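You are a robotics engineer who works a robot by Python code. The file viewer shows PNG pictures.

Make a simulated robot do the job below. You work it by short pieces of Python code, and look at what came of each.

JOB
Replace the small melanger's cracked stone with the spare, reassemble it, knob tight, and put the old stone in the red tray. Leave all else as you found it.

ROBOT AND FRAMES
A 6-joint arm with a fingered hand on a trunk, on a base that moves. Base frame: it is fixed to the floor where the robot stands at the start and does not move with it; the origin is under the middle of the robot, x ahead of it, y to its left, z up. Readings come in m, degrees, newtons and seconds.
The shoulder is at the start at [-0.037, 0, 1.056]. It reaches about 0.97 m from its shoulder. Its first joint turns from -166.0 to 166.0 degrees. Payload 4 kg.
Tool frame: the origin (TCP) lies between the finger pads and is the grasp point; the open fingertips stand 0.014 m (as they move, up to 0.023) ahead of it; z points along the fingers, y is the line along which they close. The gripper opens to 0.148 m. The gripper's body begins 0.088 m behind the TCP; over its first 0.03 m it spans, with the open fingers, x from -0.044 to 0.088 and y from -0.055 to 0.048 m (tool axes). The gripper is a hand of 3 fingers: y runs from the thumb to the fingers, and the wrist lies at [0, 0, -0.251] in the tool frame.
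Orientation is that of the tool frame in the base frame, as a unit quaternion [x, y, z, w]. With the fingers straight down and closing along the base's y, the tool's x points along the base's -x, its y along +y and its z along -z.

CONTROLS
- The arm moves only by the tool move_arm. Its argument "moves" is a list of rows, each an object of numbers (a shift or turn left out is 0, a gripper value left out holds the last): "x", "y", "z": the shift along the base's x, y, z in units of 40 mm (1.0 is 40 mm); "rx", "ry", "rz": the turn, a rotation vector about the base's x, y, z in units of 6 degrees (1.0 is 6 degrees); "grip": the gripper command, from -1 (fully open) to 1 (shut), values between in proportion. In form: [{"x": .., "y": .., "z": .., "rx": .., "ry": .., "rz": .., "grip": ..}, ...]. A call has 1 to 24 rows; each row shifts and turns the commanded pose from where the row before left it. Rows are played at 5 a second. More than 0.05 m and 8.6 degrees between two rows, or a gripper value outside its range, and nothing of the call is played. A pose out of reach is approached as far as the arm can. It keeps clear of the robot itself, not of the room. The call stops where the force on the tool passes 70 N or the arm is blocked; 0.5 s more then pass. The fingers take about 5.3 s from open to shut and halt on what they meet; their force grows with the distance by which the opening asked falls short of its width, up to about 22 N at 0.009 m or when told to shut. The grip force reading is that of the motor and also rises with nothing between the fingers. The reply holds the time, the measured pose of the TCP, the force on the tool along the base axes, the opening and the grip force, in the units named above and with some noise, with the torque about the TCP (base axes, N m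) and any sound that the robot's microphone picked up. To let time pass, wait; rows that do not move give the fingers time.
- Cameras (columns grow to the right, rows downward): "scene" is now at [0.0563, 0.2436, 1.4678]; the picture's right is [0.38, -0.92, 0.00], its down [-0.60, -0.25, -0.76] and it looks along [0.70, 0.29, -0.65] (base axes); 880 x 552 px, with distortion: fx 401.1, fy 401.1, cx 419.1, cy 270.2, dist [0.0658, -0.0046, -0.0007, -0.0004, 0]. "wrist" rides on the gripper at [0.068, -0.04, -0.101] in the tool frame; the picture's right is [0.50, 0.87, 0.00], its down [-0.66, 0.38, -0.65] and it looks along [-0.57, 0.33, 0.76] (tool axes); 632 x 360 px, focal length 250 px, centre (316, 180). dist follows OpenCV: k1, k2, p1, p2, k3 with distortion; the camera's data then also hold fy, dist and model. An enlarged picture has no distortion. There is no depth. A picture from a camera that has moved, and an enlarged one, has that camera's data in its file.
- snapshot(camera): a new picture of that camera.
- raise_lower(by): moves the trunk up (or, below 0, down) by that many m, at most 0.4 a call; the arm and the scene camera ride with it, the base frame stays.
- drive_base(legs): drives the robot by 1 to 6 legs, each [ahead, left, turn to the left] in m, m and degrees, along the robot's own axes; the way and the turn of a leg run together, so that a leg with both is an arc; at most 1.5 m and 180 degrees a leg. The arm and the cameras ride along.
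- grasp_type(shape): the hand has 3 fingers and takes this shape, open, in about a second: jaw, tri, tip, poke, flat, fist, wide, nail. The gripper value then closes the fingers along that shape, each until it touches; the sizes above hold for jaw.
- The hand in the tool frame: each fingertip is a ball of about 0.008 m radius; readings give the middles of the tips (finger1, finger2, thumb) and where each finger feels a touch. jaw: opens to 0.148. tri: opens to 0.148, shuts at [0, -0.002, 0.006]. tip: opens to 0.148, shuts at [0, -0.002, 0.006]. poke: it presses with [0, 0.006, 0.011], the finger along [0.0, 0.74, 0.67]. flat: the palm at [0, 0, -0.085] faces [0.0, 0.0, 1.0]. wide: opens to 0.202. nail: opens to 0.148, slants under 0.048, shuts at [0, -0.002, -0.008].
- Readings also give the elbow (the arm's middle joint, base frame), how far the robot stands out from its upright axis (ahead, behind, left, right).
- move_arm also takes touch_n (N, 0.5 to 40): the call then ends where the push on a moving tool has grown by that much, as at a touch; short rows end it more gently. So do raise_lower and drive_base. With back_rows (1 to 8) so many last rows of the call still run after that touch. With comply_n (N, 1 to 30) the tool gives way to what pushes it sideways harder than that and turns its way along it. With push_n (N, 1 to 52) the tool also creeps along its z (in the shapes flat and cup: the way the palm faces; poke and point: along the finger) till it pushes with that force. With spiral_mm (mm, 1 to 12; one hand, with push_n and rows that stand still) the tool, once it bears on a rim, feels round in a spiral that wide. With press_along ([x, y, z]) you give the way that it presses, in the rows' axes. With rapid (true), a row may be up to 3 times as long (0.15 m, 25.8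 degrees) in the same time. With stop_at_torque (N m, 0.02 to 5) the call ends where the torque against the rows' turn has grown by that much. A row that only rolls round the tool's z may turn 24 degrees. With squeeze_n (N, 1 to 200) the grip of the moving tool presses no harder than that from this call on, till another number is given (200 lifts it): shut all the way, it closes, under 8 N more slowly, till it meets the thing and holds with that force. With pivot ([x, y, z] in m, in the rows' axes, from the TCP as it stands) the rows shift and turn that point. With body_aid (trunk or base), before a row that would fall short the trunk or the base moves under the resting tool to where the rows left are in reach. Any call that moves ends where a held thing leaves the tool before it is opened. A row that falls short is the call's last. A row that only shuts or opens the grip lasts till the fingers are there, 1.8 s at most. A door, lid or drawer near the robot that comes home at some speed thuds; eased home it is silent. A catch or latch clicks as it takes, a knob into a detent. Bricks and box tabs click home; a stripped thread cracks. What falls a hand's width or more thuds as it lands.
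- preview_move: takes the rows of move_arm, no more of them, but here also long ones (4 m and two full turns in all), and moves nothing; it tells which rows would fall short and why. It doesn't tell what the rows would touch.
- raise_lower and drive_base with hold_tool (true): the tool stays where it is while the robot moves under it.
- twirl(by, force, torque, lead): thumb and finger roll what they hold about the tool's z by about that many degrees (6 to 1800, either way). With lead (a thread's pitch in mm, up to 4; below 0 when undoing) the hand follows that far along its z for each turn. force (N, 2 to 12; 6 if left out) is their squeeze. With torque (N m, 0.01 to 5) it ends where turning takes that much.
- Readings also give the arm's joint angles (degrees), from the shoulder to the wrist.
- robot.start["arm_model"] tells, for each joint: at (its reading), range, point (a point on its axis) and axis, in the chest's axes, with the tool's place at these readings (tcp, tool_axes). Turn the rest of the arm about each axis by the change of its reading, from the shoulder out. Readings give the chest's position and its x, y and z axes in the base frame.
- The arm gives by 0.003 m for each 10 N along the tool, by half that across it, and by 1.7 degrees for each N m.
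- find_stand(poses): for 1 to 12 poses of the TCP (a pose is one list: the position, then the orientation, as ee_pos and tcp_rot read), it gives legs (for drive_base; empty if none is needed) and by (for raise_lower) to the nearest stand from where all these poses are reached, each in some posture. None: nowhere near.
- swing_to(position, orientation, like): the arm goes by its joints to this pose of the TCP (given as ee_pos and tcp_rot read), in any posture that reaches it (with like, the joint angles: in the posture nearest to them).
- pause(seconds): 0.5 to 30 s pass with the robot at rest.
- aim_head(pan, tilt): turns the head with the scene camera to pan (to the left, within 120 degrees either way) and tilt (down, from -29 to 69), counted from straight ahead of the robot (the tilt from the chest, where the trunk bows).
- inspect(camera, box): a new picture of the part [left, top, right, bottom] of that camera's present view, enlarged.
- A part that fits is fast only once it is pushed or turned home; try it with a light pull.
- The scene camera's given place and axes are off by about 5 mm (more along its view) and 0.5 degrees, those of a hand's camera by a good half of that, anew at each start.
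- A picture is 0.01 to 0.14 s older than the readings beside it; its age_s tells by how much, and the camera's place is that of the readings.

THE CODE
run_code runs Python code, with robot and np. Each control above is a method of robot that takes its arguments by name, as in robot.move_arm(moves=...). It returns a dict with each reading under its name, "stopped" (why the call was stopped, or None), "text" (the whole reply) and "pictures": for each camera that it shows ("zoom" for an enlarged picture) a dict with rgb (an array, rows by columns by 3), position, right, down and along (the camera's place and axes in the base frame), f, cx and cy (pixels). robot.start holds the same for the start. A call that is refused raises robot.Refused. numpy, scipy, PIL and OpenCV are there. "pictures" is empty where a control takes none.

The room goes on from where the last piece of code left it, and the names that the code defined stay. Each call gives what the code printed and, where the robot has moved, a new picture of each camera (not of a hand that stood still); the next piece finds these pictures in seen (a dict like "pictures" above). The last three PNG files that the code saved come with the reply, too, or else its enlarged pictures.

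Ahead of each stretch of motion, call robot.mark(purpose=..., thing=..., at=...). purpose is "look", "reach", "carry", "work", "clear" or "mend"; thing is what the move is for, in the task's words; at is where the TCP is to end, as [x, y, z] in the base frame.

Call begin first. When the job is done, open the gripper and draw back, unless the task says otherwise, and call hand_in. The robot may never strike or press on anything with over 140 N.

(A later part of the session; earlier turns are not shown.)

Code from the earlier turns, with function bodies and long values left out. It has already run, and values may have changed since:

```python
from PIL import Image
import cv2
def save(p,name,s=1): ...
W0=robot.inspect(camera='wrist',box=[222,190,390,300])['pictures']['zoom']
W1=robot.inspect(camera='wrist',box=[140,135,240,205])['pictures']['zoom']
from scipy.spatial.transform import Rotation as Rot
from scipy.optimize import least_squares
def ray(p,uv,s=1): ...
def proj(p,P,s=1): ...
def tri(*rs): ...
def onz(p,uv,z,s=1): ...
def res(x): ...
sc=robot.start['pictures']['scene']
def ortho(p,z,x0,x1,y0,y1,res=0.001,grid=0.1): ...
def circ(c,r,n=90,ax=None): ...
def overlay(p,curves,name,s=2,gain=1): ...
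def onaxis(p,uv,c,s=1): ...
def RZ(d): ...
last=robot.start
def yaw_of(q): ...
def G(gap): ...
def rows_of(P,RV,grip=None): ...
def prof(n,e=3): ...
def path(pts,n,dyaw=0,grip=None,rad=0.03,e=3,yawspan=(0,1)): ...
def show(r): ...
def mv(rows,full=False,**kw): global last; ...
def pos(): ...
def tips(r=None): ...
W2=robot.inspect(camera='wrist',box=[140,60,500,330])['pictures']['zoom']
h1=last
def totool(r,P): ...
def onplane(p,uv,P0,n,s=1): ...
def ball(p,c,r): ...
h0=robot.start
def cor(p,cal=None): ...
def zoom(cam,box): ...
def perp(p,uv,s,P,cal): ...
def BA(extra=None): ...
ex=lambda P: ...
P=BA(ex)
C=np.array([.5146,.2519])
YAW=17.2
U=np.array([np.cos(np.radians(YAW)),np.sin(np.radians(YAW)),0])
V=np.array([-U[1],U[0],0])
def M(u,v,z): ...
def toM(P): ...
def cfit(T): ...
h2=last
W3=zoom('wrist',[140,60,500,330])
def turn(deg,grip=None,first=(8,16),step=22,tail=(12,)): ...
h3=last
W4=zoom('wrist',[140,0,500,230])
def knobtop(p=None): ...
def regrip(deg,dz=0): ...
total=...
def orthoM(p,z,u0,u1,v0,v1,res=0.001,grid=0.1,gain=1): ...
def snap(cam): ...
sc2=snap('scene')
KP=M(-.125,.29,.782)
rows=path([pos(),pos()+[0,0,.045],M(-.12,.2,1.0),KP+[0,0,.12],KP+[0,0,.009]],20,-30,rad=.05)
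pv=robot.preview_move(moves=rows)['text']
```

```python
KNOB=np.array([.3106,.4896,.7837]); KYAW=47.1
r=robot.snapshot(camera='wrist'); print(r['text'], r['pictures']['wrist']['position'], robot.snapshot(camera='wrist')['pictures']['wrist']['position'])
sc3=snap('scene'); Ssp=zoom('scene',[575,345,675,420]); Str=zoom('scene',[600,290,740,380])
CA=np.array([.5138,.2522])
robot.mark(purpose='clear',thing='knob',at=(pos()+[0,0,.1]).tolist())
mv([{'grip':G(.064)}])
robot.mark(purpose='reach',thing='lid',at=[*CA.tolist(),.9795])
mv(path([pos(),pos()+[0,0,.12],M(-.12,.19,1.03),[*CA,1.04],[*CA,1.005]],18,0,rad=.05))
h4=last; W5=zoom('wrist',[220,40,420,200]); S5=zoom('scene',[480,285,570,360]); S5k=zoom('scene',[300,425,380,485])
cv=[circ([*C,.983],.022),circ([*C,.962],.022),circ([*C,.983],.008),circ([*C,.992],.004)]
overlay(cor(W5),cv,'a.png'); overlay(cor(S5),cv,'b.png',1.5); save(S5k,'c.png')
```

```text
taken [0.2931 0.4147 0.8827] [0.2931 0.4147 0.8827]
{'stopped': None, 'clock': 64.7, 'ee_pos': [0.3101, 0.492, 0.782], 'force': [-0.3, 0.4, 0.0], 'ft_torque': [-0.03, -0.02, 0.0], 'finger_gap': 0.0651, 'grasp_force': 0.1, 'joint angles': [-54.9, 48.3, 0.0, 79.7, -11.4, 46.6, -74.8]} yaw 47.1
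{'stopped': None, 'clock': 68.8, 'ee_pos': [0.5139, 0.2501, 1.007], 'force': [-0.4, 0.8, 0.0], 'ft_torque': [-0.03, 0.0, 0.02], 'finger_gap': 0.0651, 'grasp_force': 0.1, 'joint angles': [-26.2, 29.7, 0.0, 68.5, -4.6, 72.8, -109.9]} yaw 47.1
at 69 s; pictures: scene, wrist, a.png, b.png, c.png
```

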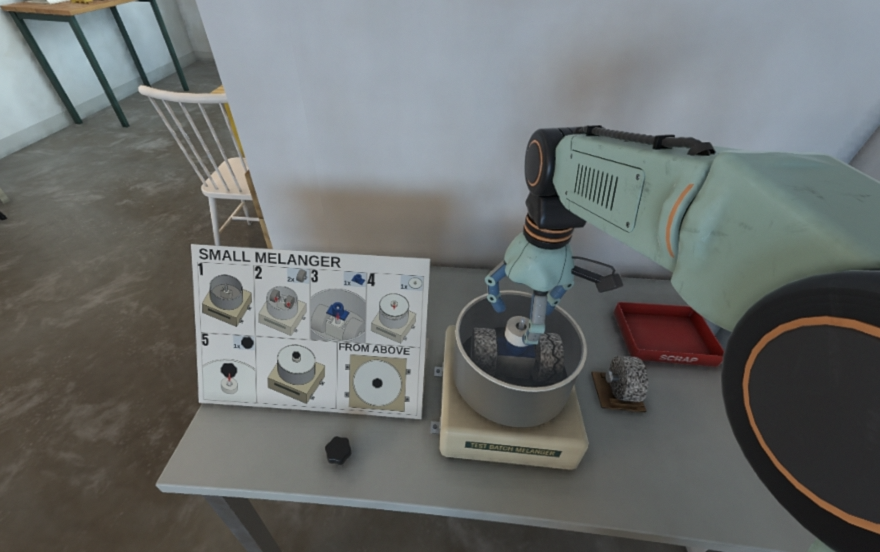

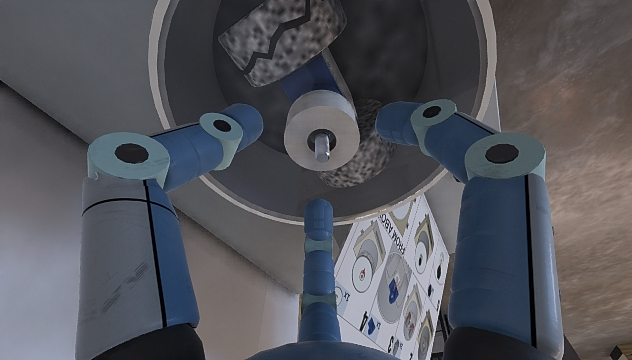

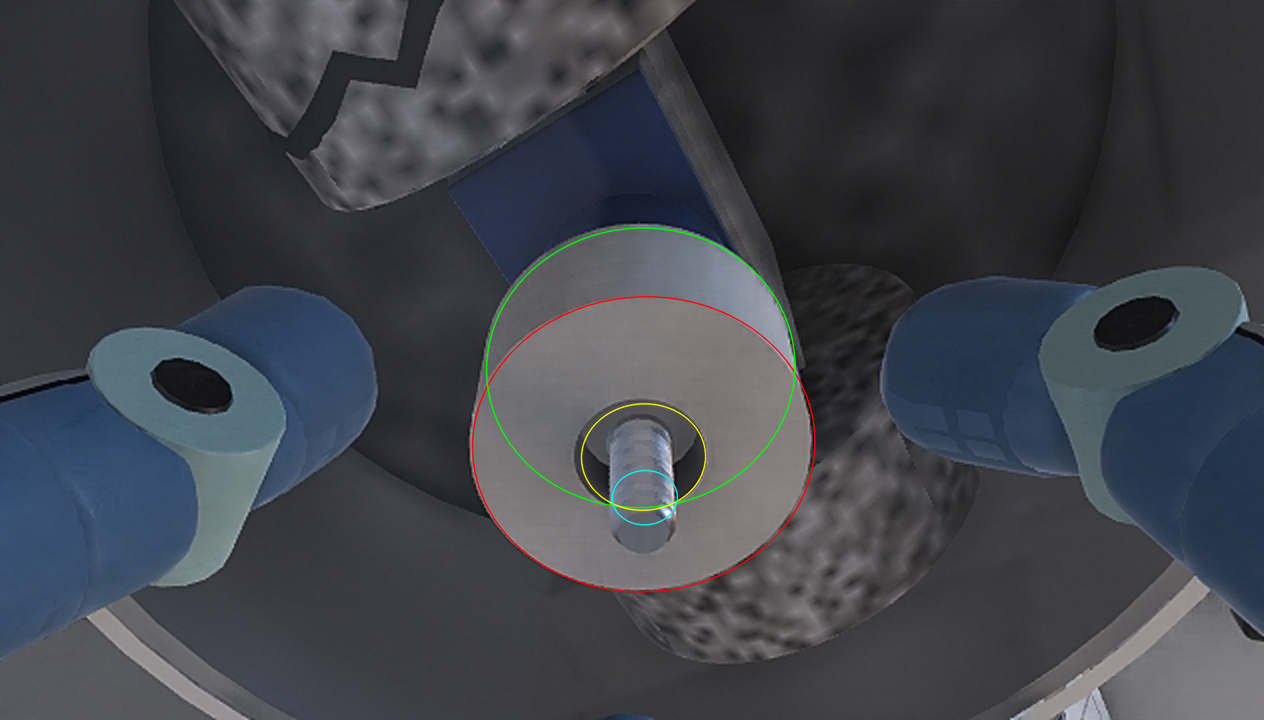

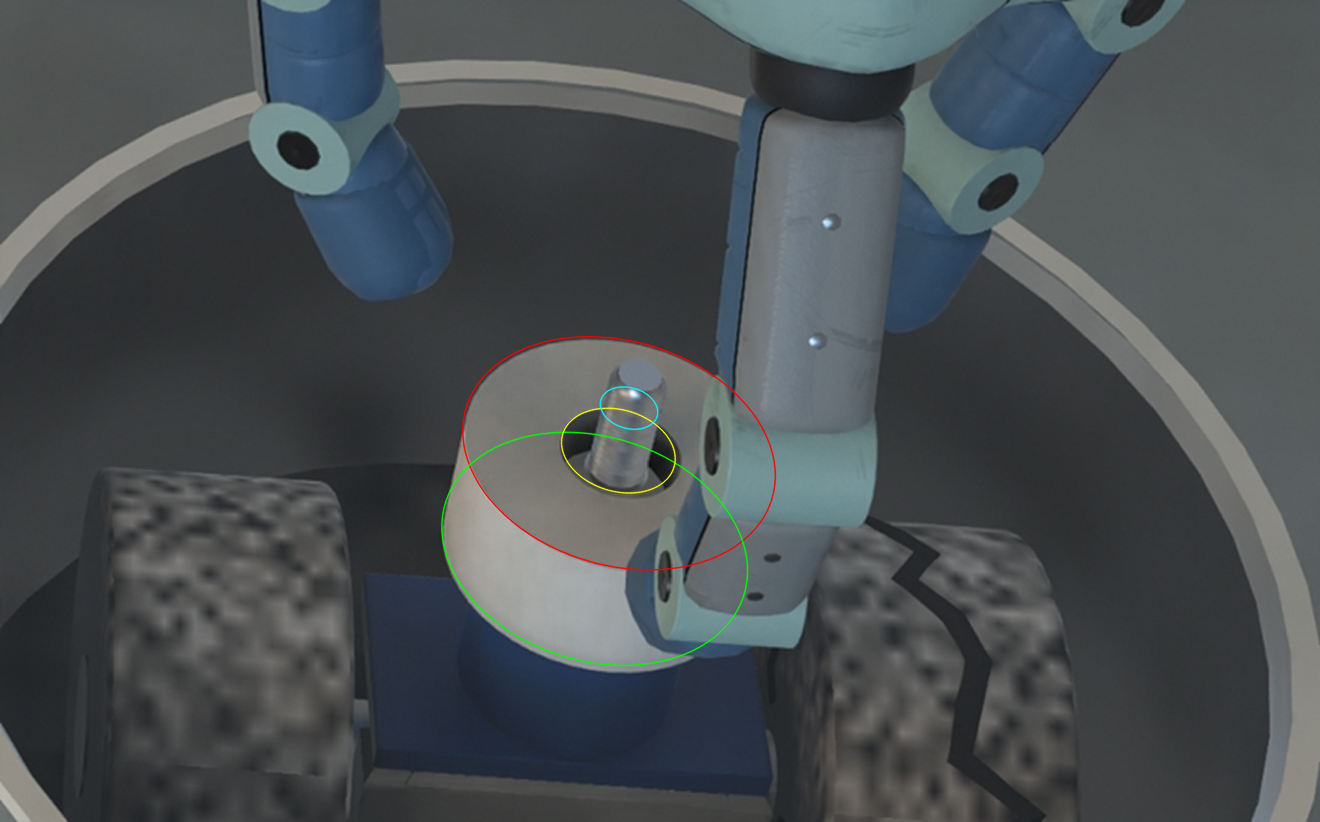

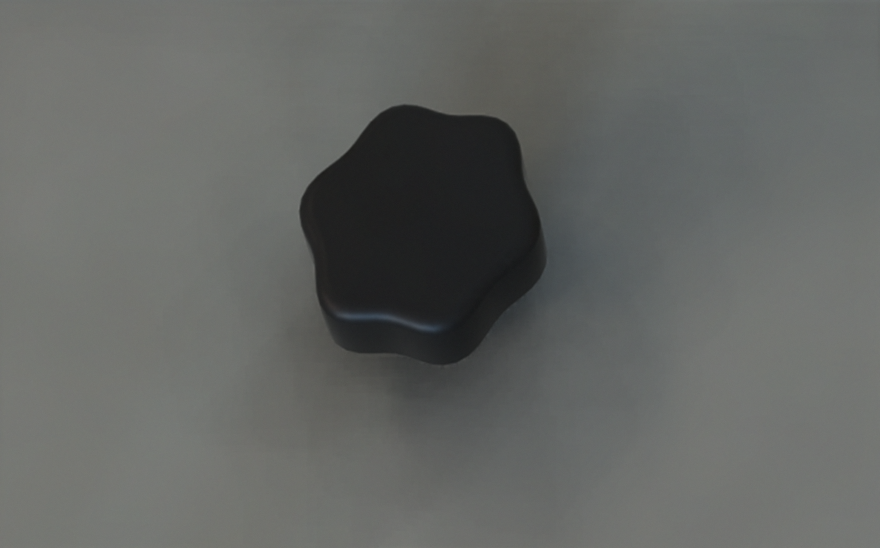

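```python
def camM(p): return np.stack([p['right'],p['down'],p['along']],1)
pairs=[(h0,W0),(h1,W2),(h2,W3),(h3,W4),(h4,W5)]
offs=np.array([totool(h,p['position']) for h,p in pairs]); print(offs)
Rtc=Rot.from_matrix([Rot.from_quat(h['tcp_rot']).as_matrix().T@camM(p) for h,p in pairs]).mean()
OFF=np.array([.0684,-.0395,-.101])
def tcp(p=None):
    p=p or snap('wrist'); R=Rot.from_matrix(camM(p))*Rtc.inv(); return p['position']-R.apply(OFF),R
for h,p in pairs: print(tcp(p)[0],h['ee_pos'])
def pos(): return tcp()[0]
def tips(r=None):
    if r is not None: return np.array(r['ee_pos'])+Rot.from_quat(r['tcp_rot']).apply(np.array(r['fingertips']))
    t,R=tcp(); return t+R.apply(np.array(last['fingertips']))
print('stud top',*tri(ray(cor(S5),(639,375),1.5),ray(cor(W5),(643,533),2)))
CA=np.array([.5141,.2521])
mv(path([pos(),[*CA,.9797]],5,0,[G(.064)]*3+[G(.058),G(.054)],e=1)+[{'grip':1}],full=True)
print(pos(),cfit(tips()))
```

```text
[[ 0.0669 -0.0391 -0.1015]
 [ 0.0683 -0.0391 -0.0992]
 [ 0.0692 -0.0393 -0.0993]
 [ 0.0663 -0.0375 -0.1001]
 [ 0.0672 -0.0413 -0.1007]]
[0.3101 0.1539 1.0574] [0.3084, 0.1538, 1.0569]
[0.5254 0.2585 1.0276] [0.5253, 0.2593, 1.0292]
[0.514  0.2526 1.0057] [0.5132, 0.2527, 1.0074]
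[0.5142 0.2532 1.0076] [0.5155, 0.2506, 1.0085]
[0.516  0.2496 1.0066] [0.5139, 0.2501, 1.007]
stud top [0.5148 0.2518 0.999 ] [0.0003, 0.0003]
clock: 71.3
ee_pos: [0.5109, 0.2519, 0.9795]
tcp_rot: [-0.399, 0.917, 0.0, 0.001]
force: [-0.2, 0.6, 0.4]
ft_torque: [-0.02, -0.06, 0.0]
finger_gap: 0.0397
grasp_force: 14.0
shape: jaw
fingertips: [[0.0209, 0.0131, 0.0044], [-0.0232, 0.0136, 0.0058], [0.0, -0.0282, 0.006]]
touch: [[0.0173, 0.0089, 0.0054], [-0.0195, 0.011, 0.006], [-0.001, -0.0229, 0.0055]]
joint angles: [-26.3, 30.4, 0.0, 72.0, -4.8, 68.5, -109.4]
elbow: [0.2132, 0.0971, 1.3185]
joints allow a turn about the tool's z of: [280.0, -60.0]
trunk travel left (down, up): [-0.208, 0.109]
robot x, y, heading: [-0.0001, 0.0017, 0.3]
stands out: [0.569, 0.307, 0.367, 0.26]
chest position: [-0.0658, 0.001, 1.0605]
chest axes: [[0.9844, 0.0, -0.1758], [0.0, 1.0, 0.0], [0.1758, 0.0, 0.9844]]
head pan, tilt: [22.6, 40.6]
[0.5112 0.2522 0.9773] (array([0.5133, 0.2521]), np.float64(0.02663909234232049))
at 71 s; pictures: scene, wrist
```

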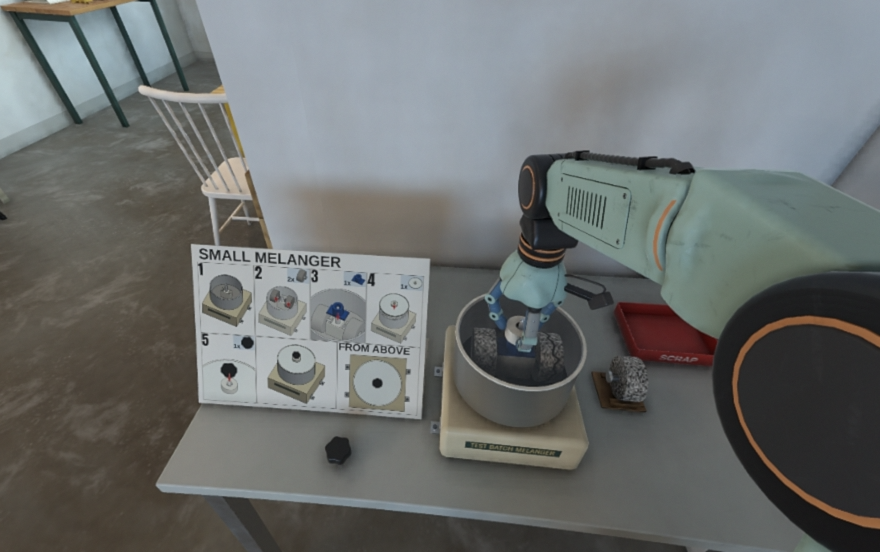

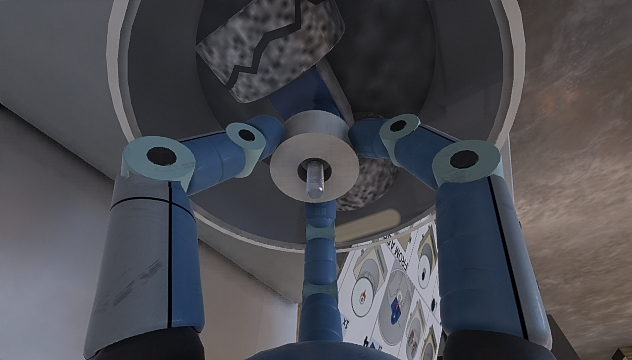

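```python
OFF=np.array([.068,-.0393,-.1006])
def meas(): return (tcp()[0]+np.array(last['ee_pos']))/2
EST={'p':meas(),'v':.36}
def mv(rows,full=False,**kw):
    global last
    last=robot.move_arm(moves=rows,**kw)
    print(last['text']) if full else show(last)
    extra=[l for l in last['text'].split('\n') if 'sound' in l or 'heard' in l]
    if extra and not full: print(extra)
    d=np.array([[r.get(k,0) for k in 'xyz'] for r in rows]).sum(0)*.04
    q=100 if (last['stopped'] or any(k in kw for k in('push_n','comply_n','pivot','body_aid'))) else .03+min(1,np.linalg.norm(d)*2)
    p=EST['p']+d; v=EST['v']+q; K=v/(v+.36); EST['p']=p+K*(meas()-p); EST['v']=(1-K)*v
    return last
def pos(): return EST['p'].copy()
def tips(r=None):
    if r is not None: return np.array(r['ee_pos'])+Rot.from_quat(r['tcp_rot']).apply(np.array(r['fingertips']))
    return pos()+Rot.from_quat(last['tcp_rot']).apply(np.array(last['fingertips']))
LID0=pos(); hL=last; WL0=zoom('wrist',[220,80,420,240])
LP=M(-.078,-.355,.783)
robot.mark(purpose='carry',thing='lid',at=LP.tolist())
mv([{'z':d/.04} for d in (.002,.004,.006,.008,.01,.012,.012,.01)],full=True)
save(zoom('scene',[440,240,620,400]),'a.png',1.5)
```

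```text
clock: 73.4
ee_pos: [0.5118, 0.2531, 1.0422]
tcp_rot: [-0.401, 0.916, 0.001, 0.001]
force: [-1.2, 0.2, -1.1]
ft_torque: [0.01, 0.06, 0.0]
finger_gap: 0.04
grasp_force: 19.7
shape: jaw
fingertips: [[0.0207, 0.0122, 0.0047], [-0.0228, 0.0138, 0.0052], [0.0007, -0.0284, 0.0052]]
touch: [[0.0167, 0.0089, 0.0046], [-0.0198, 0.0103, 0.0062], [-0.0003, -0.0245, 0.0058]]
joint angles: [-26.8, 28.2, 0.0, 65.4, -4.6, 77.3, -109.7]
elbow: [0.2027, 0.0948, 1.3286]
joints allow a turn about the tool's z of: [280.0, -60.0]
trunk travel left (down, up): [-0.208, 0.109]
robot x, y, heading: [-0.0001, 0.0017, 0.3]
stands out: [0.569, 0.307, 0.367, 0.26]
chest position: [-0.0657, 0.001, 1.0605]
chest axes: [[0.9844, 0.0, -0.1759], [0.0, 1.0, -0.0001], [0.1759, 0.0001, 0.9844]]
head pan, tilt: [22.6, 40.6]
at 73 s; pictures: scene, wrist, a.png
```

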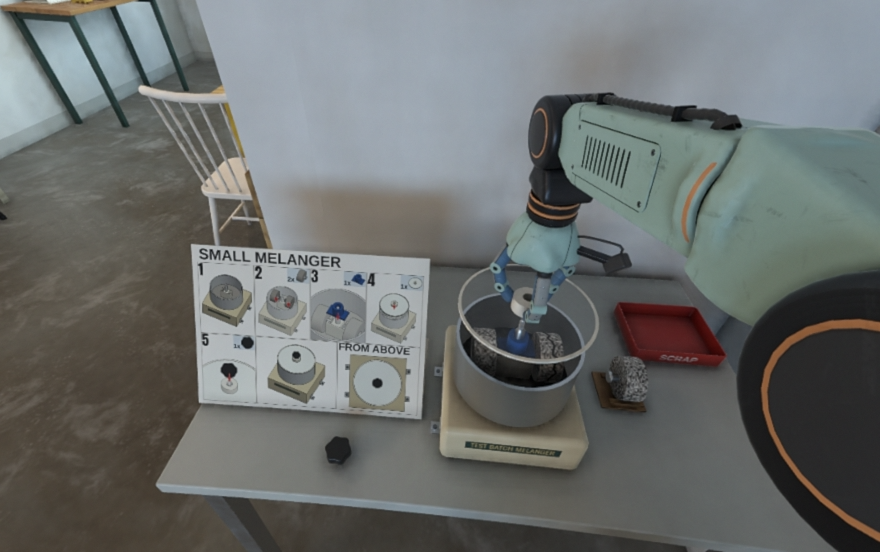

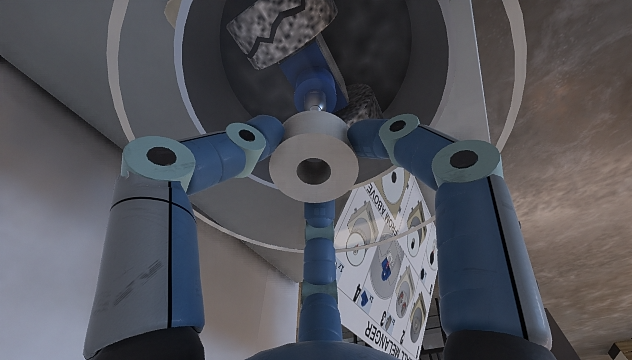

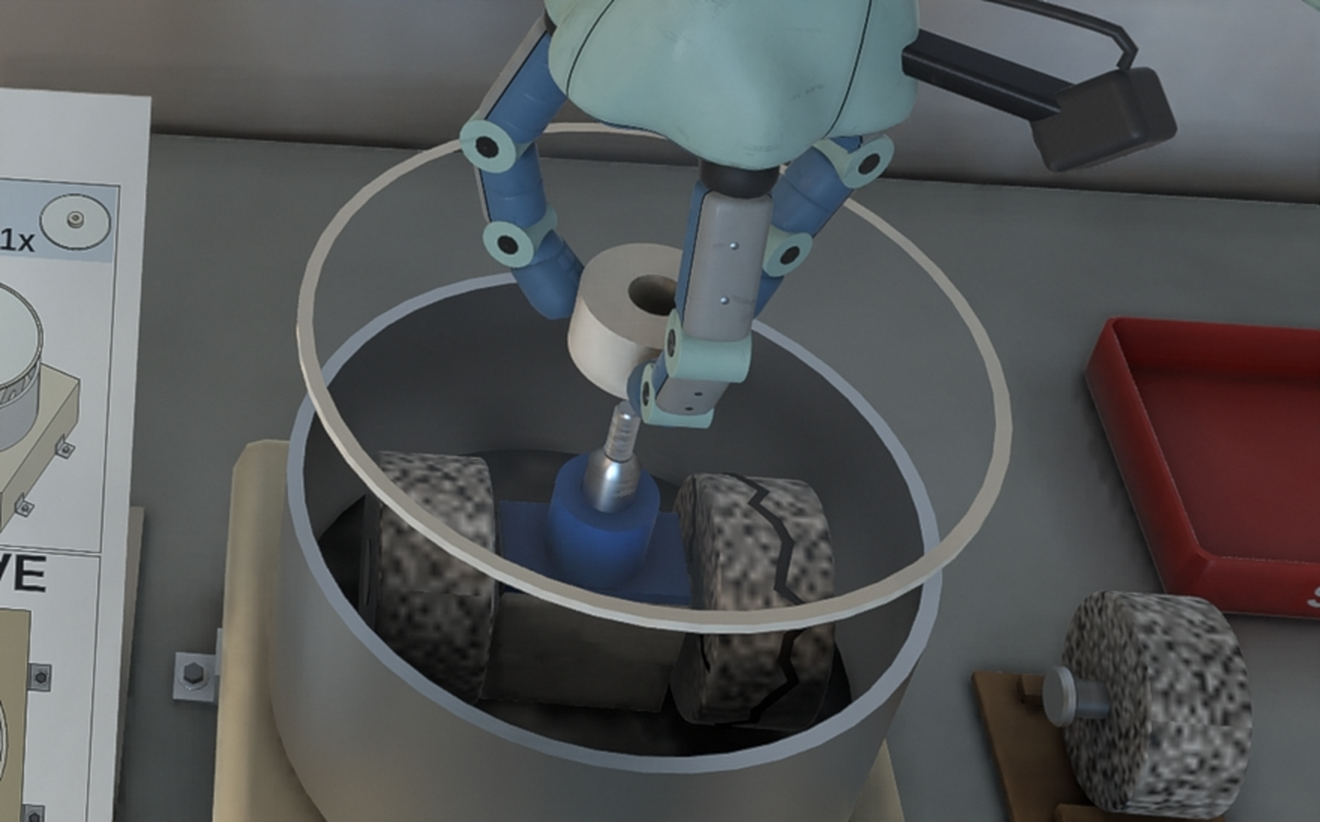

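```python
LP=M(-.079,-.355,.780)
rows=path([pos(),M(-.06,-.27,1.045),LP+[0,0,.15],LP+[0,0,.008]],19,-10,rad=.07)
pv=robot.preview_move(moves=rows)['text']; print(pv)
if pv.startswith('every'):
    mv(rows)
    if not last['stopped']:
        mv([{'z':-.003/.04}]+[{'z':-.0015/.04}]*8,touch_n=2.5,full=True)
    print(pos(),cfit(tips()))
S6=zoom('scene',[447,285,595,400]); save(S6,'a.png',2)
```

```text
every row is in reach
fingertips at the last pose, as now bent (base frame): [[0.52, -0.112, 0.783], [0.554, -0.084, 0.783], [0.56, -0.131, 0.783]]
{'stopped': None, 'clock': 77.5, 'ee_pos': [0.543, -0.1081, 0.7882], 'force': [0.7, -0.4, -1.3], 'ft_torque': [-0.04, 0.04, -0.02], 'finger_gap': 0.0406, 'grasp_force': 19.5, 'joint angles': [10.6, 42.3, 0.0, 82.7, 2.6, 45.2, -139.2]} yaw 37.1
clock: 79.5
ee_pos: [0.5428, -0.1086, 0.7787]
tcp_rot: [-0.318, 0.948, -0.002, -0.001]
force: [0.3, -0.5, -0.2]
ft_torque: [-0.06, -0.09, -0.04]
finger_gap: 0.0402
grasp_force: 19.9
shape: jaw
fingertips: [[0.0207, 0.0122, 0.0047], [-0.0238, 0.0125, 0.0052], [-0.0008, -0.0291, 0.0054]]
touch: [[0.0176, 0.0081, 0.004], [-0.0199, 0.0095, 0.0046], [-0.001, -0.0238, 0.0046]]
joint angles: [10.7, 43.2, 0.0, 82.7, 2.5, 44.1, -139.3]
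elbow: [0.2844, -0.0534, 1.2509]
joints allow a turn about the tool's z of: [310.0, -30.0]
trunk travel left (down, up): [-0.208, 0.109]
robot x, y, heading: [-0.0001, 0.0017, 0.3]
stands out: [0.597, 0.307, 0.367, 0.26]
chest position: [-0.0659, 0.001, 1.0605]
chest axes: [[0.9844, 0.0, -0.1758], [0.0, 1.0, 0.0], [0.1758, 0.0, 0.9844]]
head pan, tilt: [22.6, 40.6]
stopped in row 8: the force on the tool changed by as much as was asked; the commanded pose now lies on the row's line, as far along as the tool got
[ 0.5432 -0.1091  0.7784] (array([ 0.5459, -0.11  ]), np.float64(0.026701953774193224))
at 80 s; pictures: scene, wrist, a.png
```

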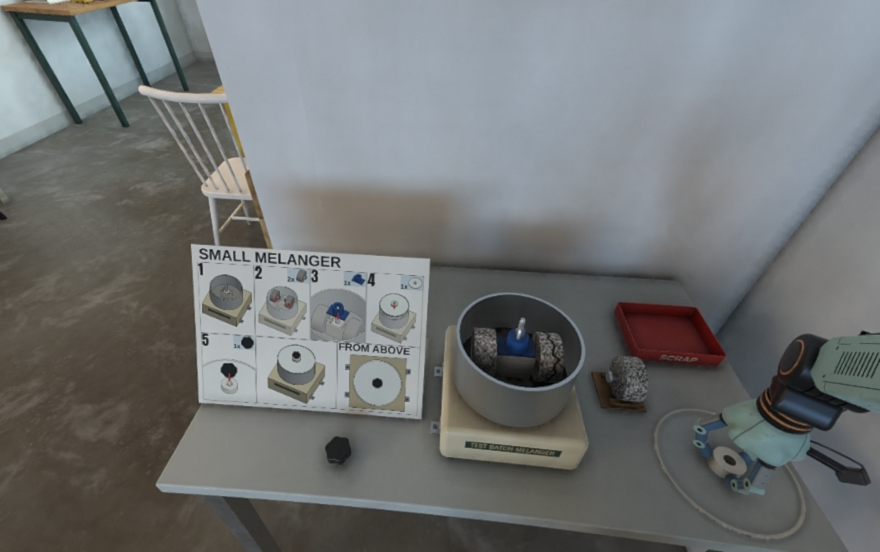

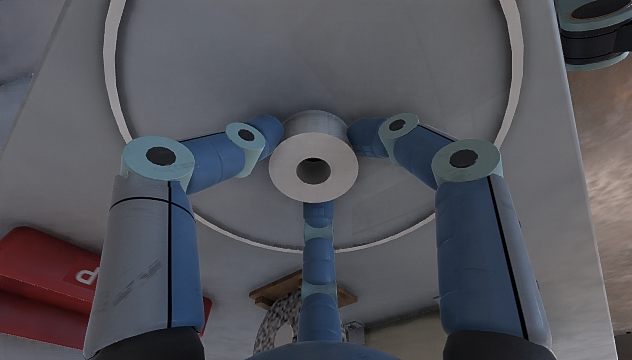

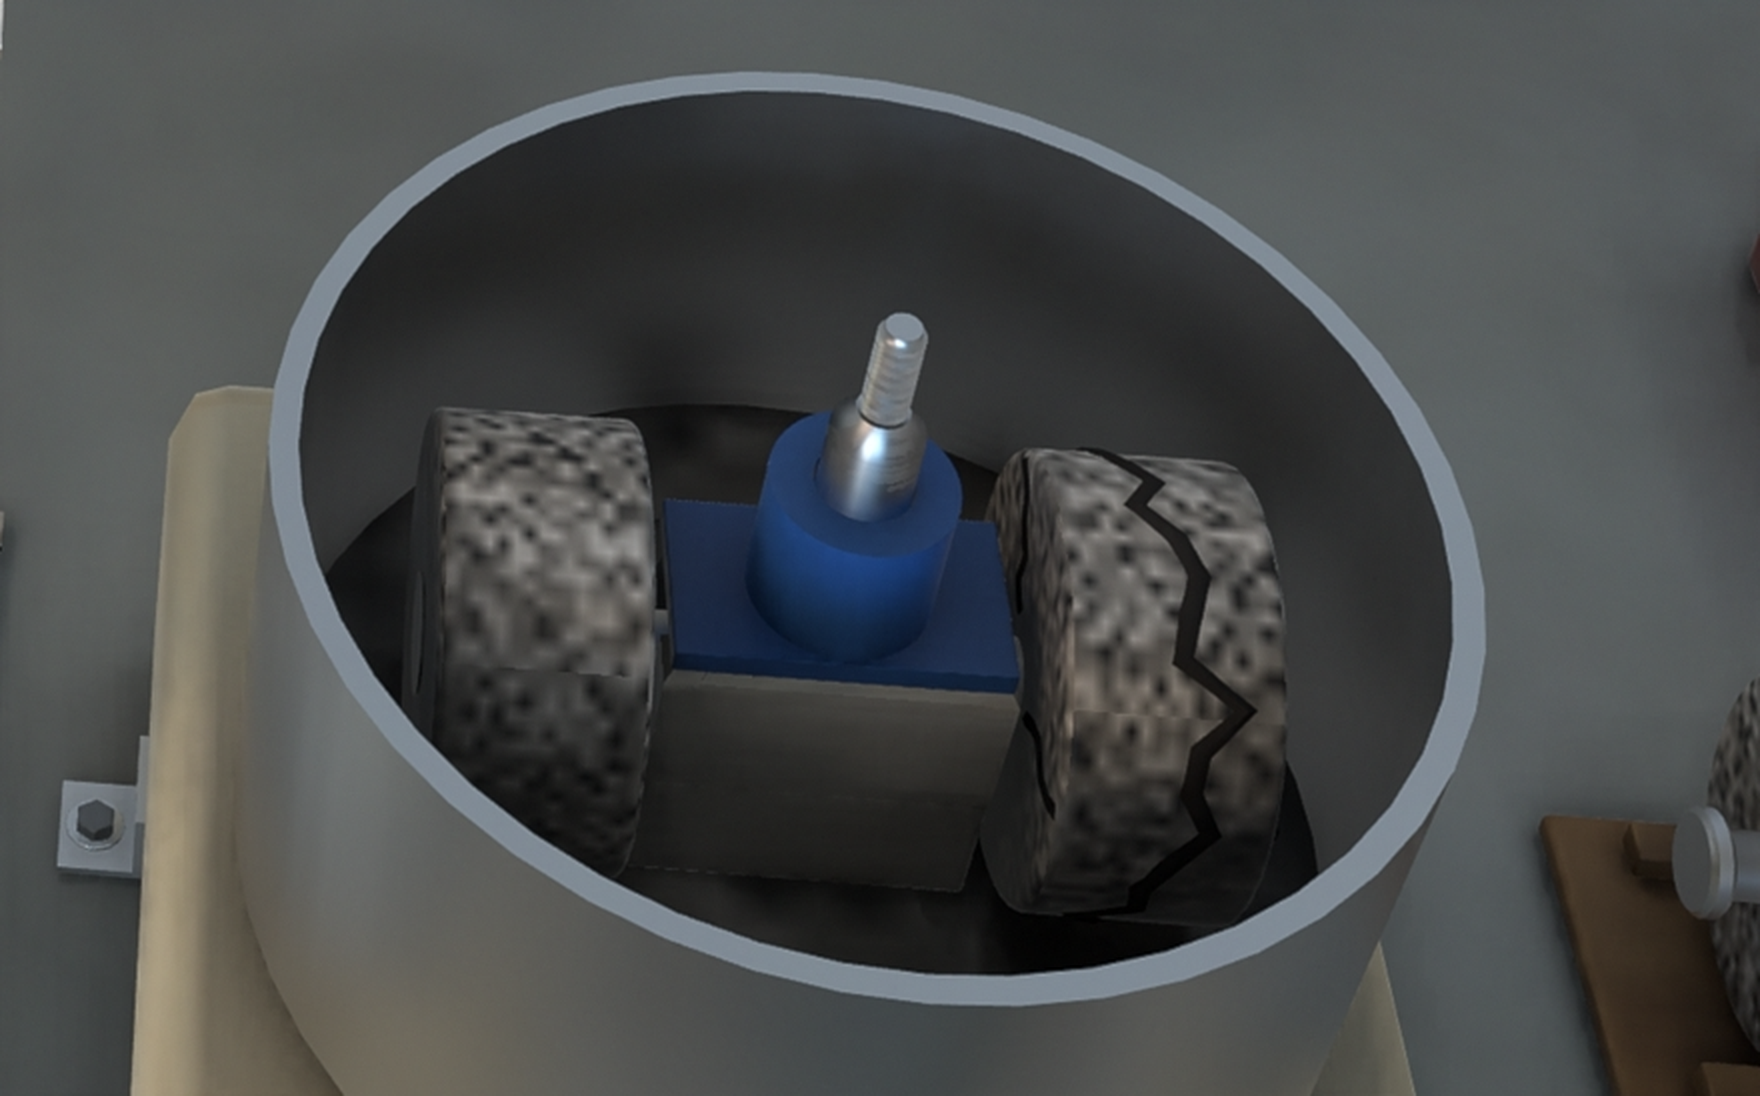

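```python
LIDP=np.array([.5459,-.110,.7785]); S6c=cor(S6)
inner=[(770,91),(560,125),(420,200),(325,325),(300,450),(330,580),(430,735),(620,875),(800,950),(1000,974),(1250,915),(1400,780),(1452,610),(1400,430),(1250,260),(1000,130)]
f=least_squares(lambda x:[np.linalg.norm(onz(S6c,uv,x[0],2)[:2]-C)-x[1] for uv in inner],[.96,.095]); print('rim',f.x,np.round(f.fun*1000,1))
flo=[(330,572),(412,487),(600,413),(700,403),(810,412),(995,470),(1290,760),(1317,865)]
print('floor',least_squares(lambda x:[np.linalg.norm(onz(S6c,uv,x[0],2)[:2]-C)-f.x[1] for uv in flo],[.87]).x)
def stone(c,ax=None,R=.04,w=.035):
    ax=V if ax is None else ax; c=np.array(c)
    return [circ(c+ax*w/2,R,ax=ax),circ(c-ax*w/2,R,ax=ax),circ(c+ax*(w/2),.006,ax=ax),circ(c+ax*(w/2+.014),.0095,ax=ax),circ(c+ax*(w/2+.018),.0095,ax=ax)]
def box(u,v,z): return np.array([M(u,v,z),M(u,-v,z),M(-u,-v,z),M(-u,v,z),M(u,v,z)])
cv=stone(M(0,-.0515,.9135))+stone(M(0,.0515,.9135),-V)+[circ([*C,.9585],.015),box(.017,.029,.9285),box(.017,.029,.8735)]
overlay(S6c,cv,'a.png',gain=1.6)
print(toM(P['head']),toM(P['seam_in']),toM(P['seam_out']))
SP=M(.0505,-.2315,.8042)
overlay(cor(Ssp),stone(SP),'b.png',1.5); overlay(cor(W1),stone(SP),'c.png',2)
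```

```text
rim [0.9602 0.0942] [-0.1 -0.3  0.2  0.2  0.1 -0.5 -0.6 -1.1  0.2  0.6  0.5  0.2  0.8  0.5
 -0.2 -0.7]
floor [0.8727]
[ 0.0506 -0.196   0.8042] [ 0.0215 -0.2131  0.8332] [ 0.0221 -0.2478  0.8332]
at 80 s; pictures: a.png, b.png, c.png
```

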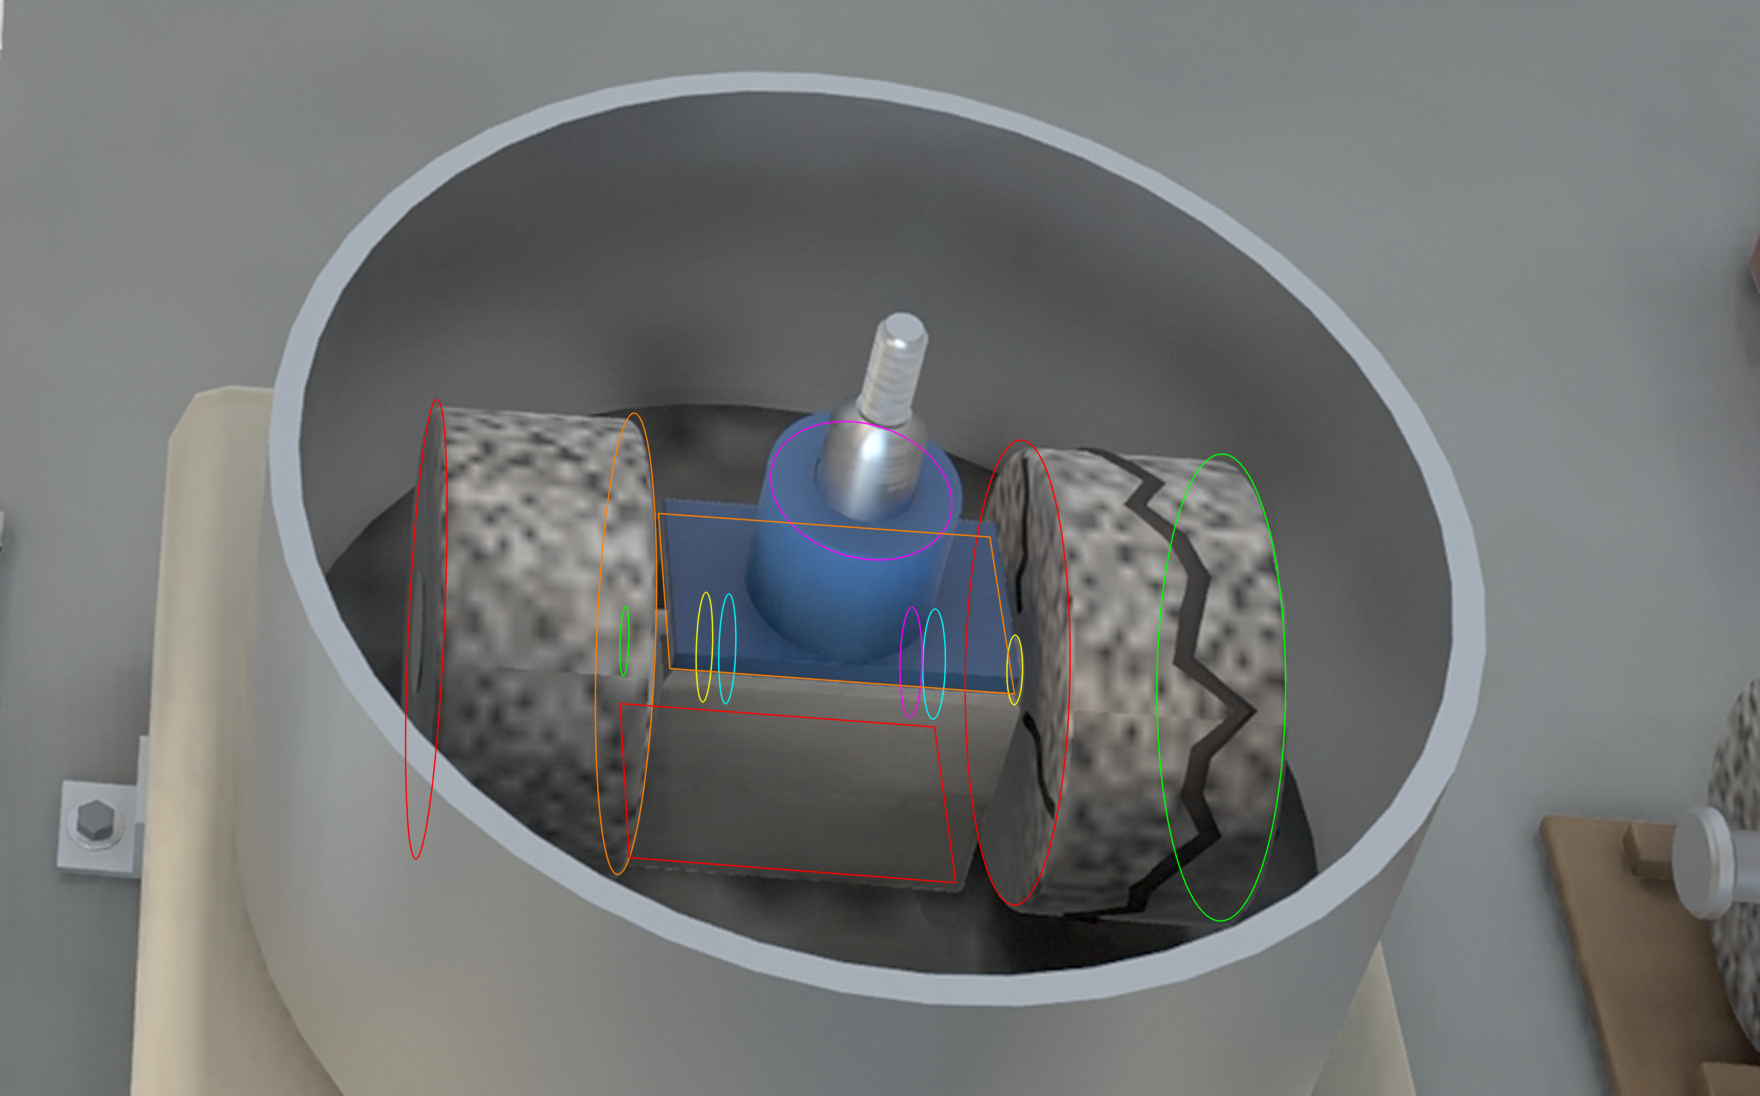

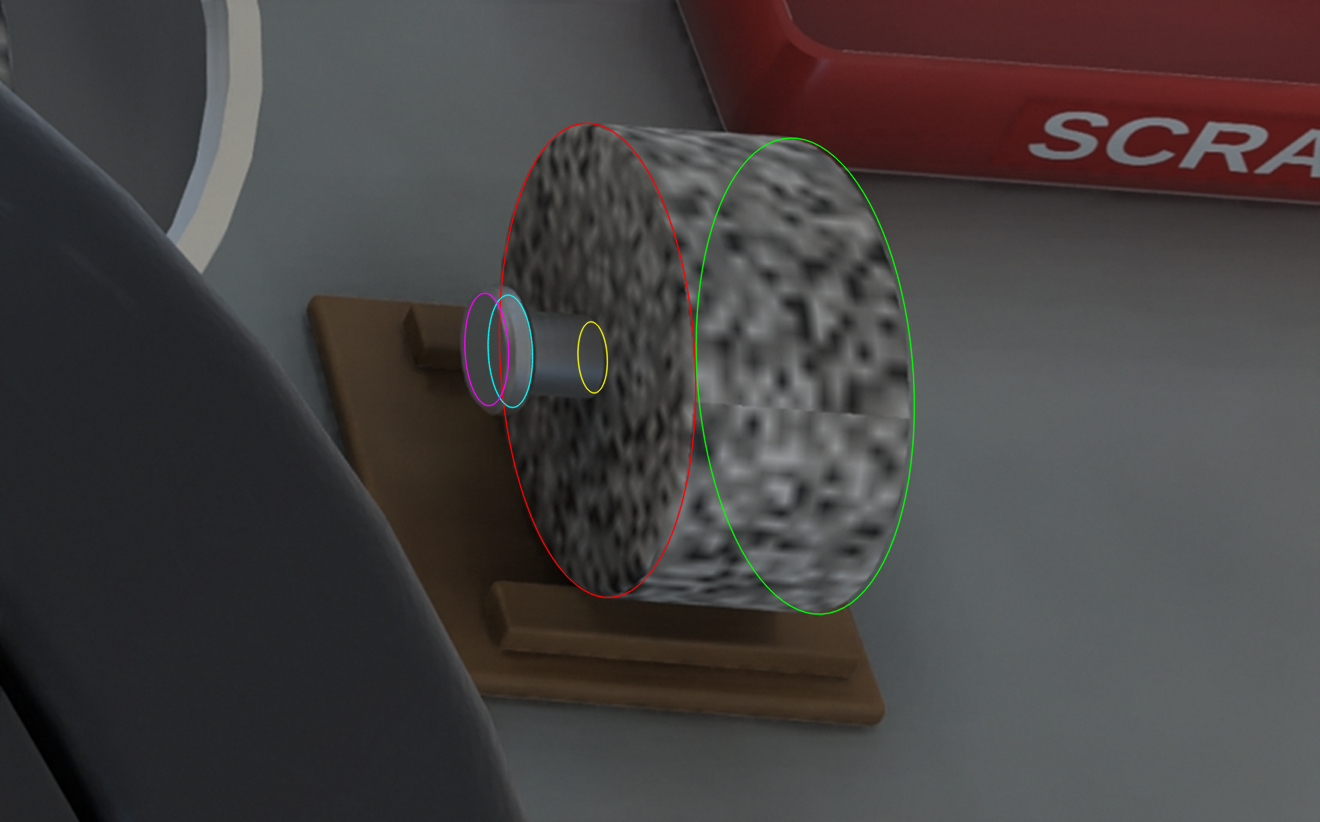

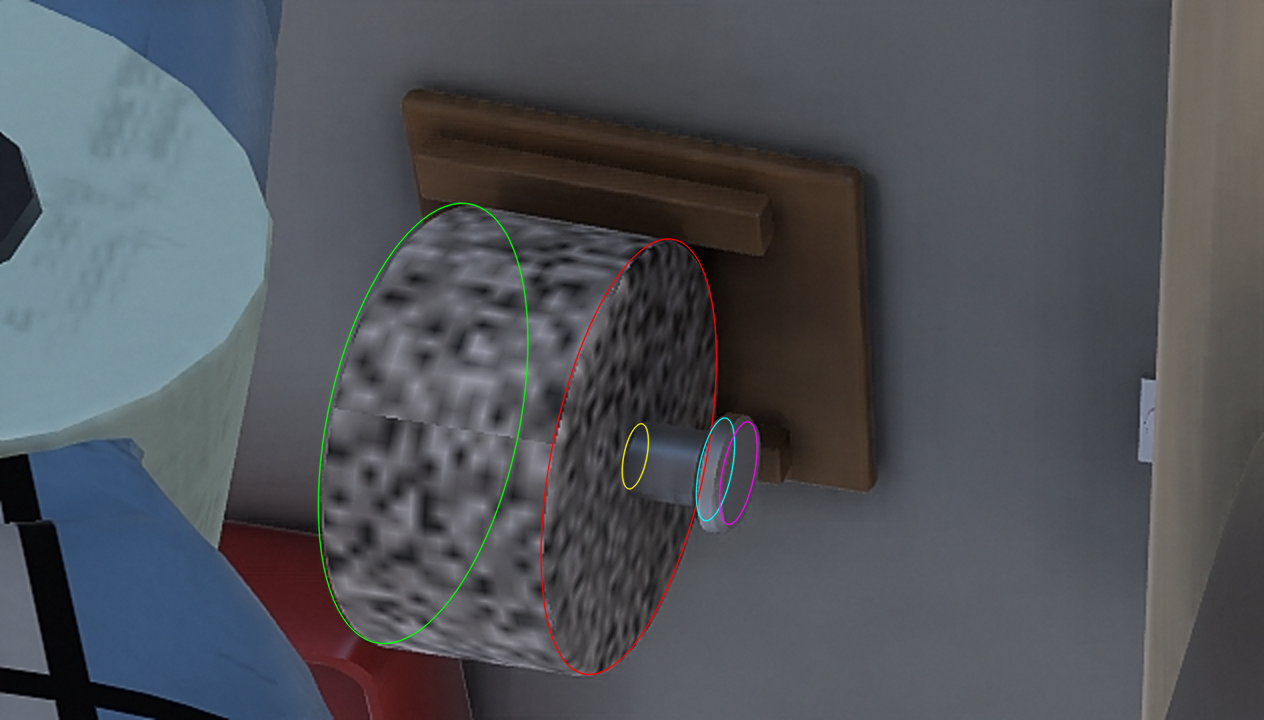

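```python
robot.mark(purpose='clear',thing='lid',at=(pos()+[0,0,.1]).tolist())
mv([{'grip':G(.06)}])
robot.mark(purpose='reach',thing='blue keeper',at=[*CA.tolist(),.9565])
mv(path([pos(),pos()+[0,0,.15],M(-.05,-.22,1.035),[*CA,1.035],[*CA,.985]],19,10,[G(.06)]*5+[G(.041)]*14,rad=.05))
h5=last; W6=zoom('wrist',[170,0,470,230]); print(pos())
cv=[circ([*C,.96],.016),circ([*C,.999],.003)]+stone(M(0,-.052,.9115),w=.034)[:2]+[circ([*C,.96],.0945)]
overlay(cor(W6),cv,'a.png',2.5,gain=1.4)
```

```text
{'stopped': None, 'clock': 80.8, 'ee_pos': [0.5427, -0.1086, 0.7789], 'force': [1.2, 1.0, 0.6], 'ft_torque': [0.0, 0.0, 0.02], 'finger_gap': 0.0624, 'grasp_force': 0.1, 'joint angles': [10.7, 43.3, 0.0, 82.6, 2.6, 44.3, -139.4]} yaw 37.1
{'stopped': None, 'clock': 85.0, 'ee_pos': [0.514, 0.2527, 0.9857], 'force': [0.1, -0.1, 0.4], 'ft_torque': [0.0, -0.05, 0.01], 'finger_gap': 0.042, 'grasp_force': 0.1, 'joint angles': [-26.3, 30.5, 0.0, 70.6, -4.6, 69.6, -109.3]} yaw 46.8
[0.5146 0.2525 0.9859]
at 85 s; pictures: scene, wrist, a.png
```

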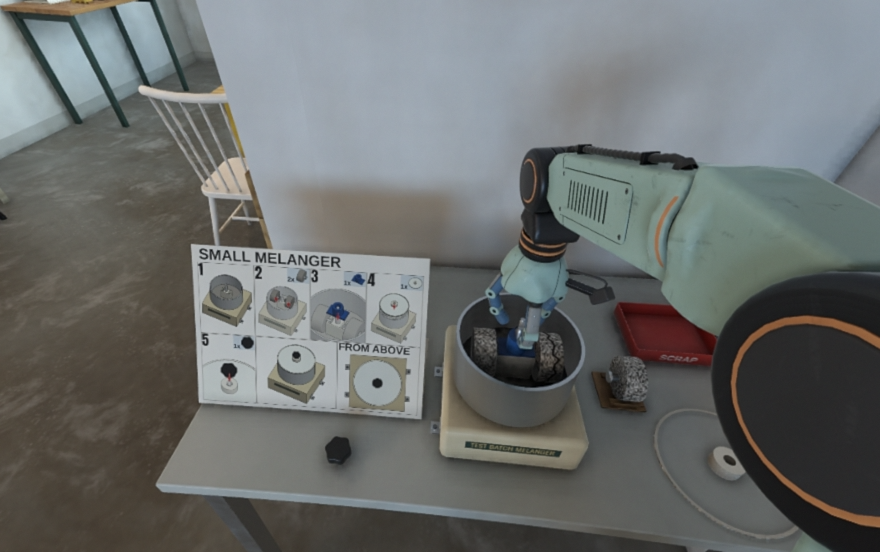

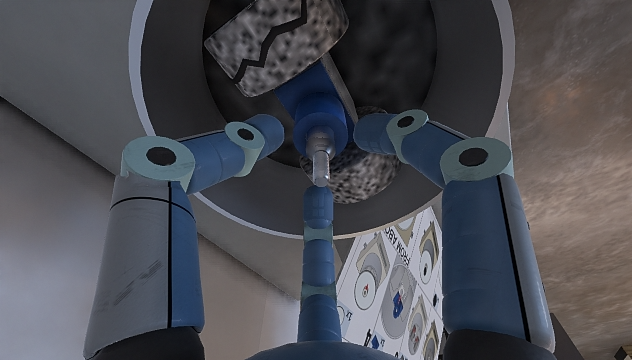

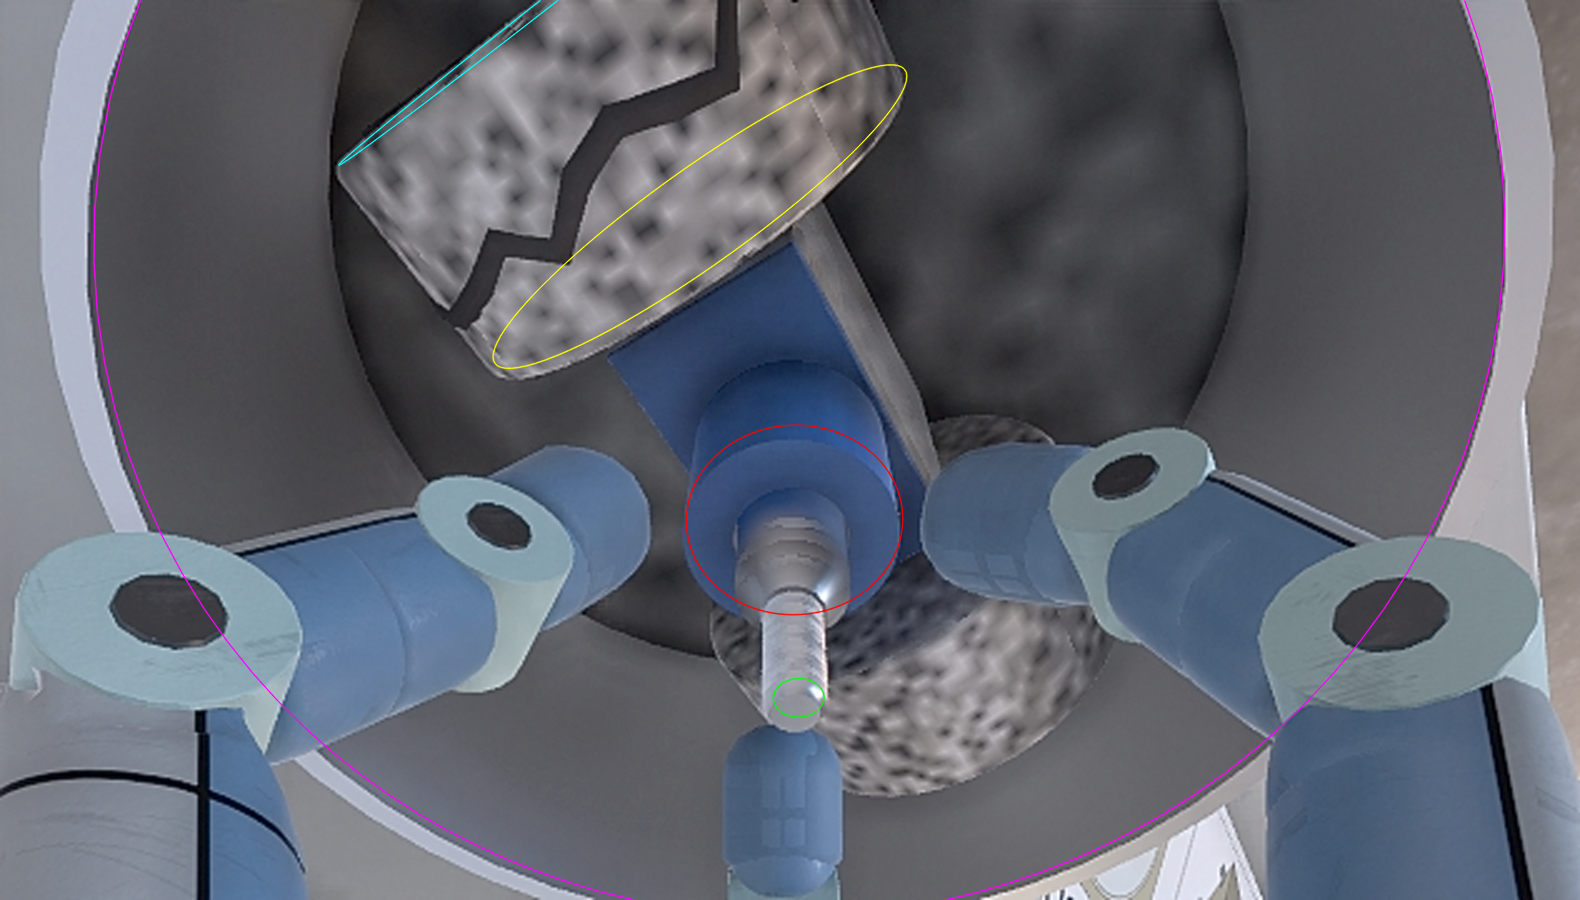

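```python
mv(path([pos(),[*CA,.9572]],5,0.3,[G(.041)]*2+[G(.038)]*3,e=1)+[{'grip':1}],full=True,squeeze_n=15)
KEEP0=pos(); print(KEEP0,cfit(tips())); hK=last; WK0=zoom('wrist',[170,0,470,230]); save(WK0,'a.png',2)
if last['finger_gap']>.022 and not last['stopped']:
    KEP=M(-.125,.19,.789)
    robot.mark(purpose='carry',thing='blue keeper',at=KEP.tolist())
    mv([{'z':d/.04} for d in (.003,.006,.009,.012,.014,.016,.016,.014)],full=True)
    WK1=zoom('wrist',[170,0,470,230]); save(WK1,'b.png',2)
    S7=zoom('scene',[480,310,570,380]); save(S7,'c.png',1.5)
```

```text
clock: 87.3
ee_pos: [0.5155, 0.2517, 0.9555]
tcp_rot: [-0.402, 0.916, 0.002, 0.001]
force: [0.5, -0.4, 0.0]
ft_torque: [-0.01, -0.02, -0.01]
finger_gap: 0.0285
grasp_force: 15.1
shape: jaw
fingertips: [[0.0194, 0.0099, 0.0046], [-0.0192, 0.011, 0.0055], [-0.0001, -0.0199, 0.0055]]
touch: [[0.0137, 0.0088, 0.005], [-0.0141, 0.0091, 0.0051], [-0.0006, -0.0143, 0.0054]]
joint angles: [-25.9, 31.9, 0.0, 73.3, -4.7, 65.6, -109.8]
elbow: [0.2182, 0.1024, 1.315]
joints allow a turn about the tool's z of: [280.0, -60.0]
trunk travel left (down, up): [-0.208, 0.109]
robot x, y, heading: [-0.0001, 0.0017, 0.3]
stands out: [0.569, 0.307, 0.367, 0.26]
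chest position: [-0.0658, 0.001, 1.0605]
chest axes: [[0.9844, 0.0, -0.1758], [0.0, 1.0, 0.0], [0.1758, 0.0, 0.9844]]
head pan, tilt: [22.6, 40.6]
[0.5145 0.2517 0.9563] (array([0.5135, 0.2528]), np.float64(0.02131818627701336))
clock: 89.4
ee_pos: [0.5151, 0.2514, 1.0441]
tcp_rot: [-0.402, 0.916, 0.002, 0.001]
force: [0.3, 0.0, 0.6]
ft_torque: [0.01, -0.01, -0.01]
finger_gap: 0.0289
grasp_force: 14.9
shape: jaw
fingertips: [[0.0196, 0.0105, 0.0047], [-0.0192, 0.011, 0.0055], [-0.0001, -0.0199, 0.0055]]
touch: [[0.0137, 0.0092, 0.0052], [-0.0137, 0.0085, 0.0047], [0.0004, -0.0131, 0.0048]]
joint angles: [-26.6, 28.5, 0.0, 64.3, -4.5, 77.9, -110.2]
elbow: [0.206, 0.0976, 1.3285]
joints allow a turn about the tool's z of: [280.0, -60.0]
trunk travel left (down, up): [-0.208, 0.109]
robot x, y, heading: [-0.0001, 0.0017, 0.3]
stands out: [0.568, 0.307, 0.366, 0.26]
chest position: [-0.0658, 0.0009, 1.0605]
chest axes: [[0.9844, 0.0, -0.1758], [0.0, 1.0, 0.0001], [0.1758, -0.0001, 0.9844]]
head pan, tilt: [22.6, 40.6]
at 89 s; pictures: scene, wrist, a.png, b.png, c.png
```

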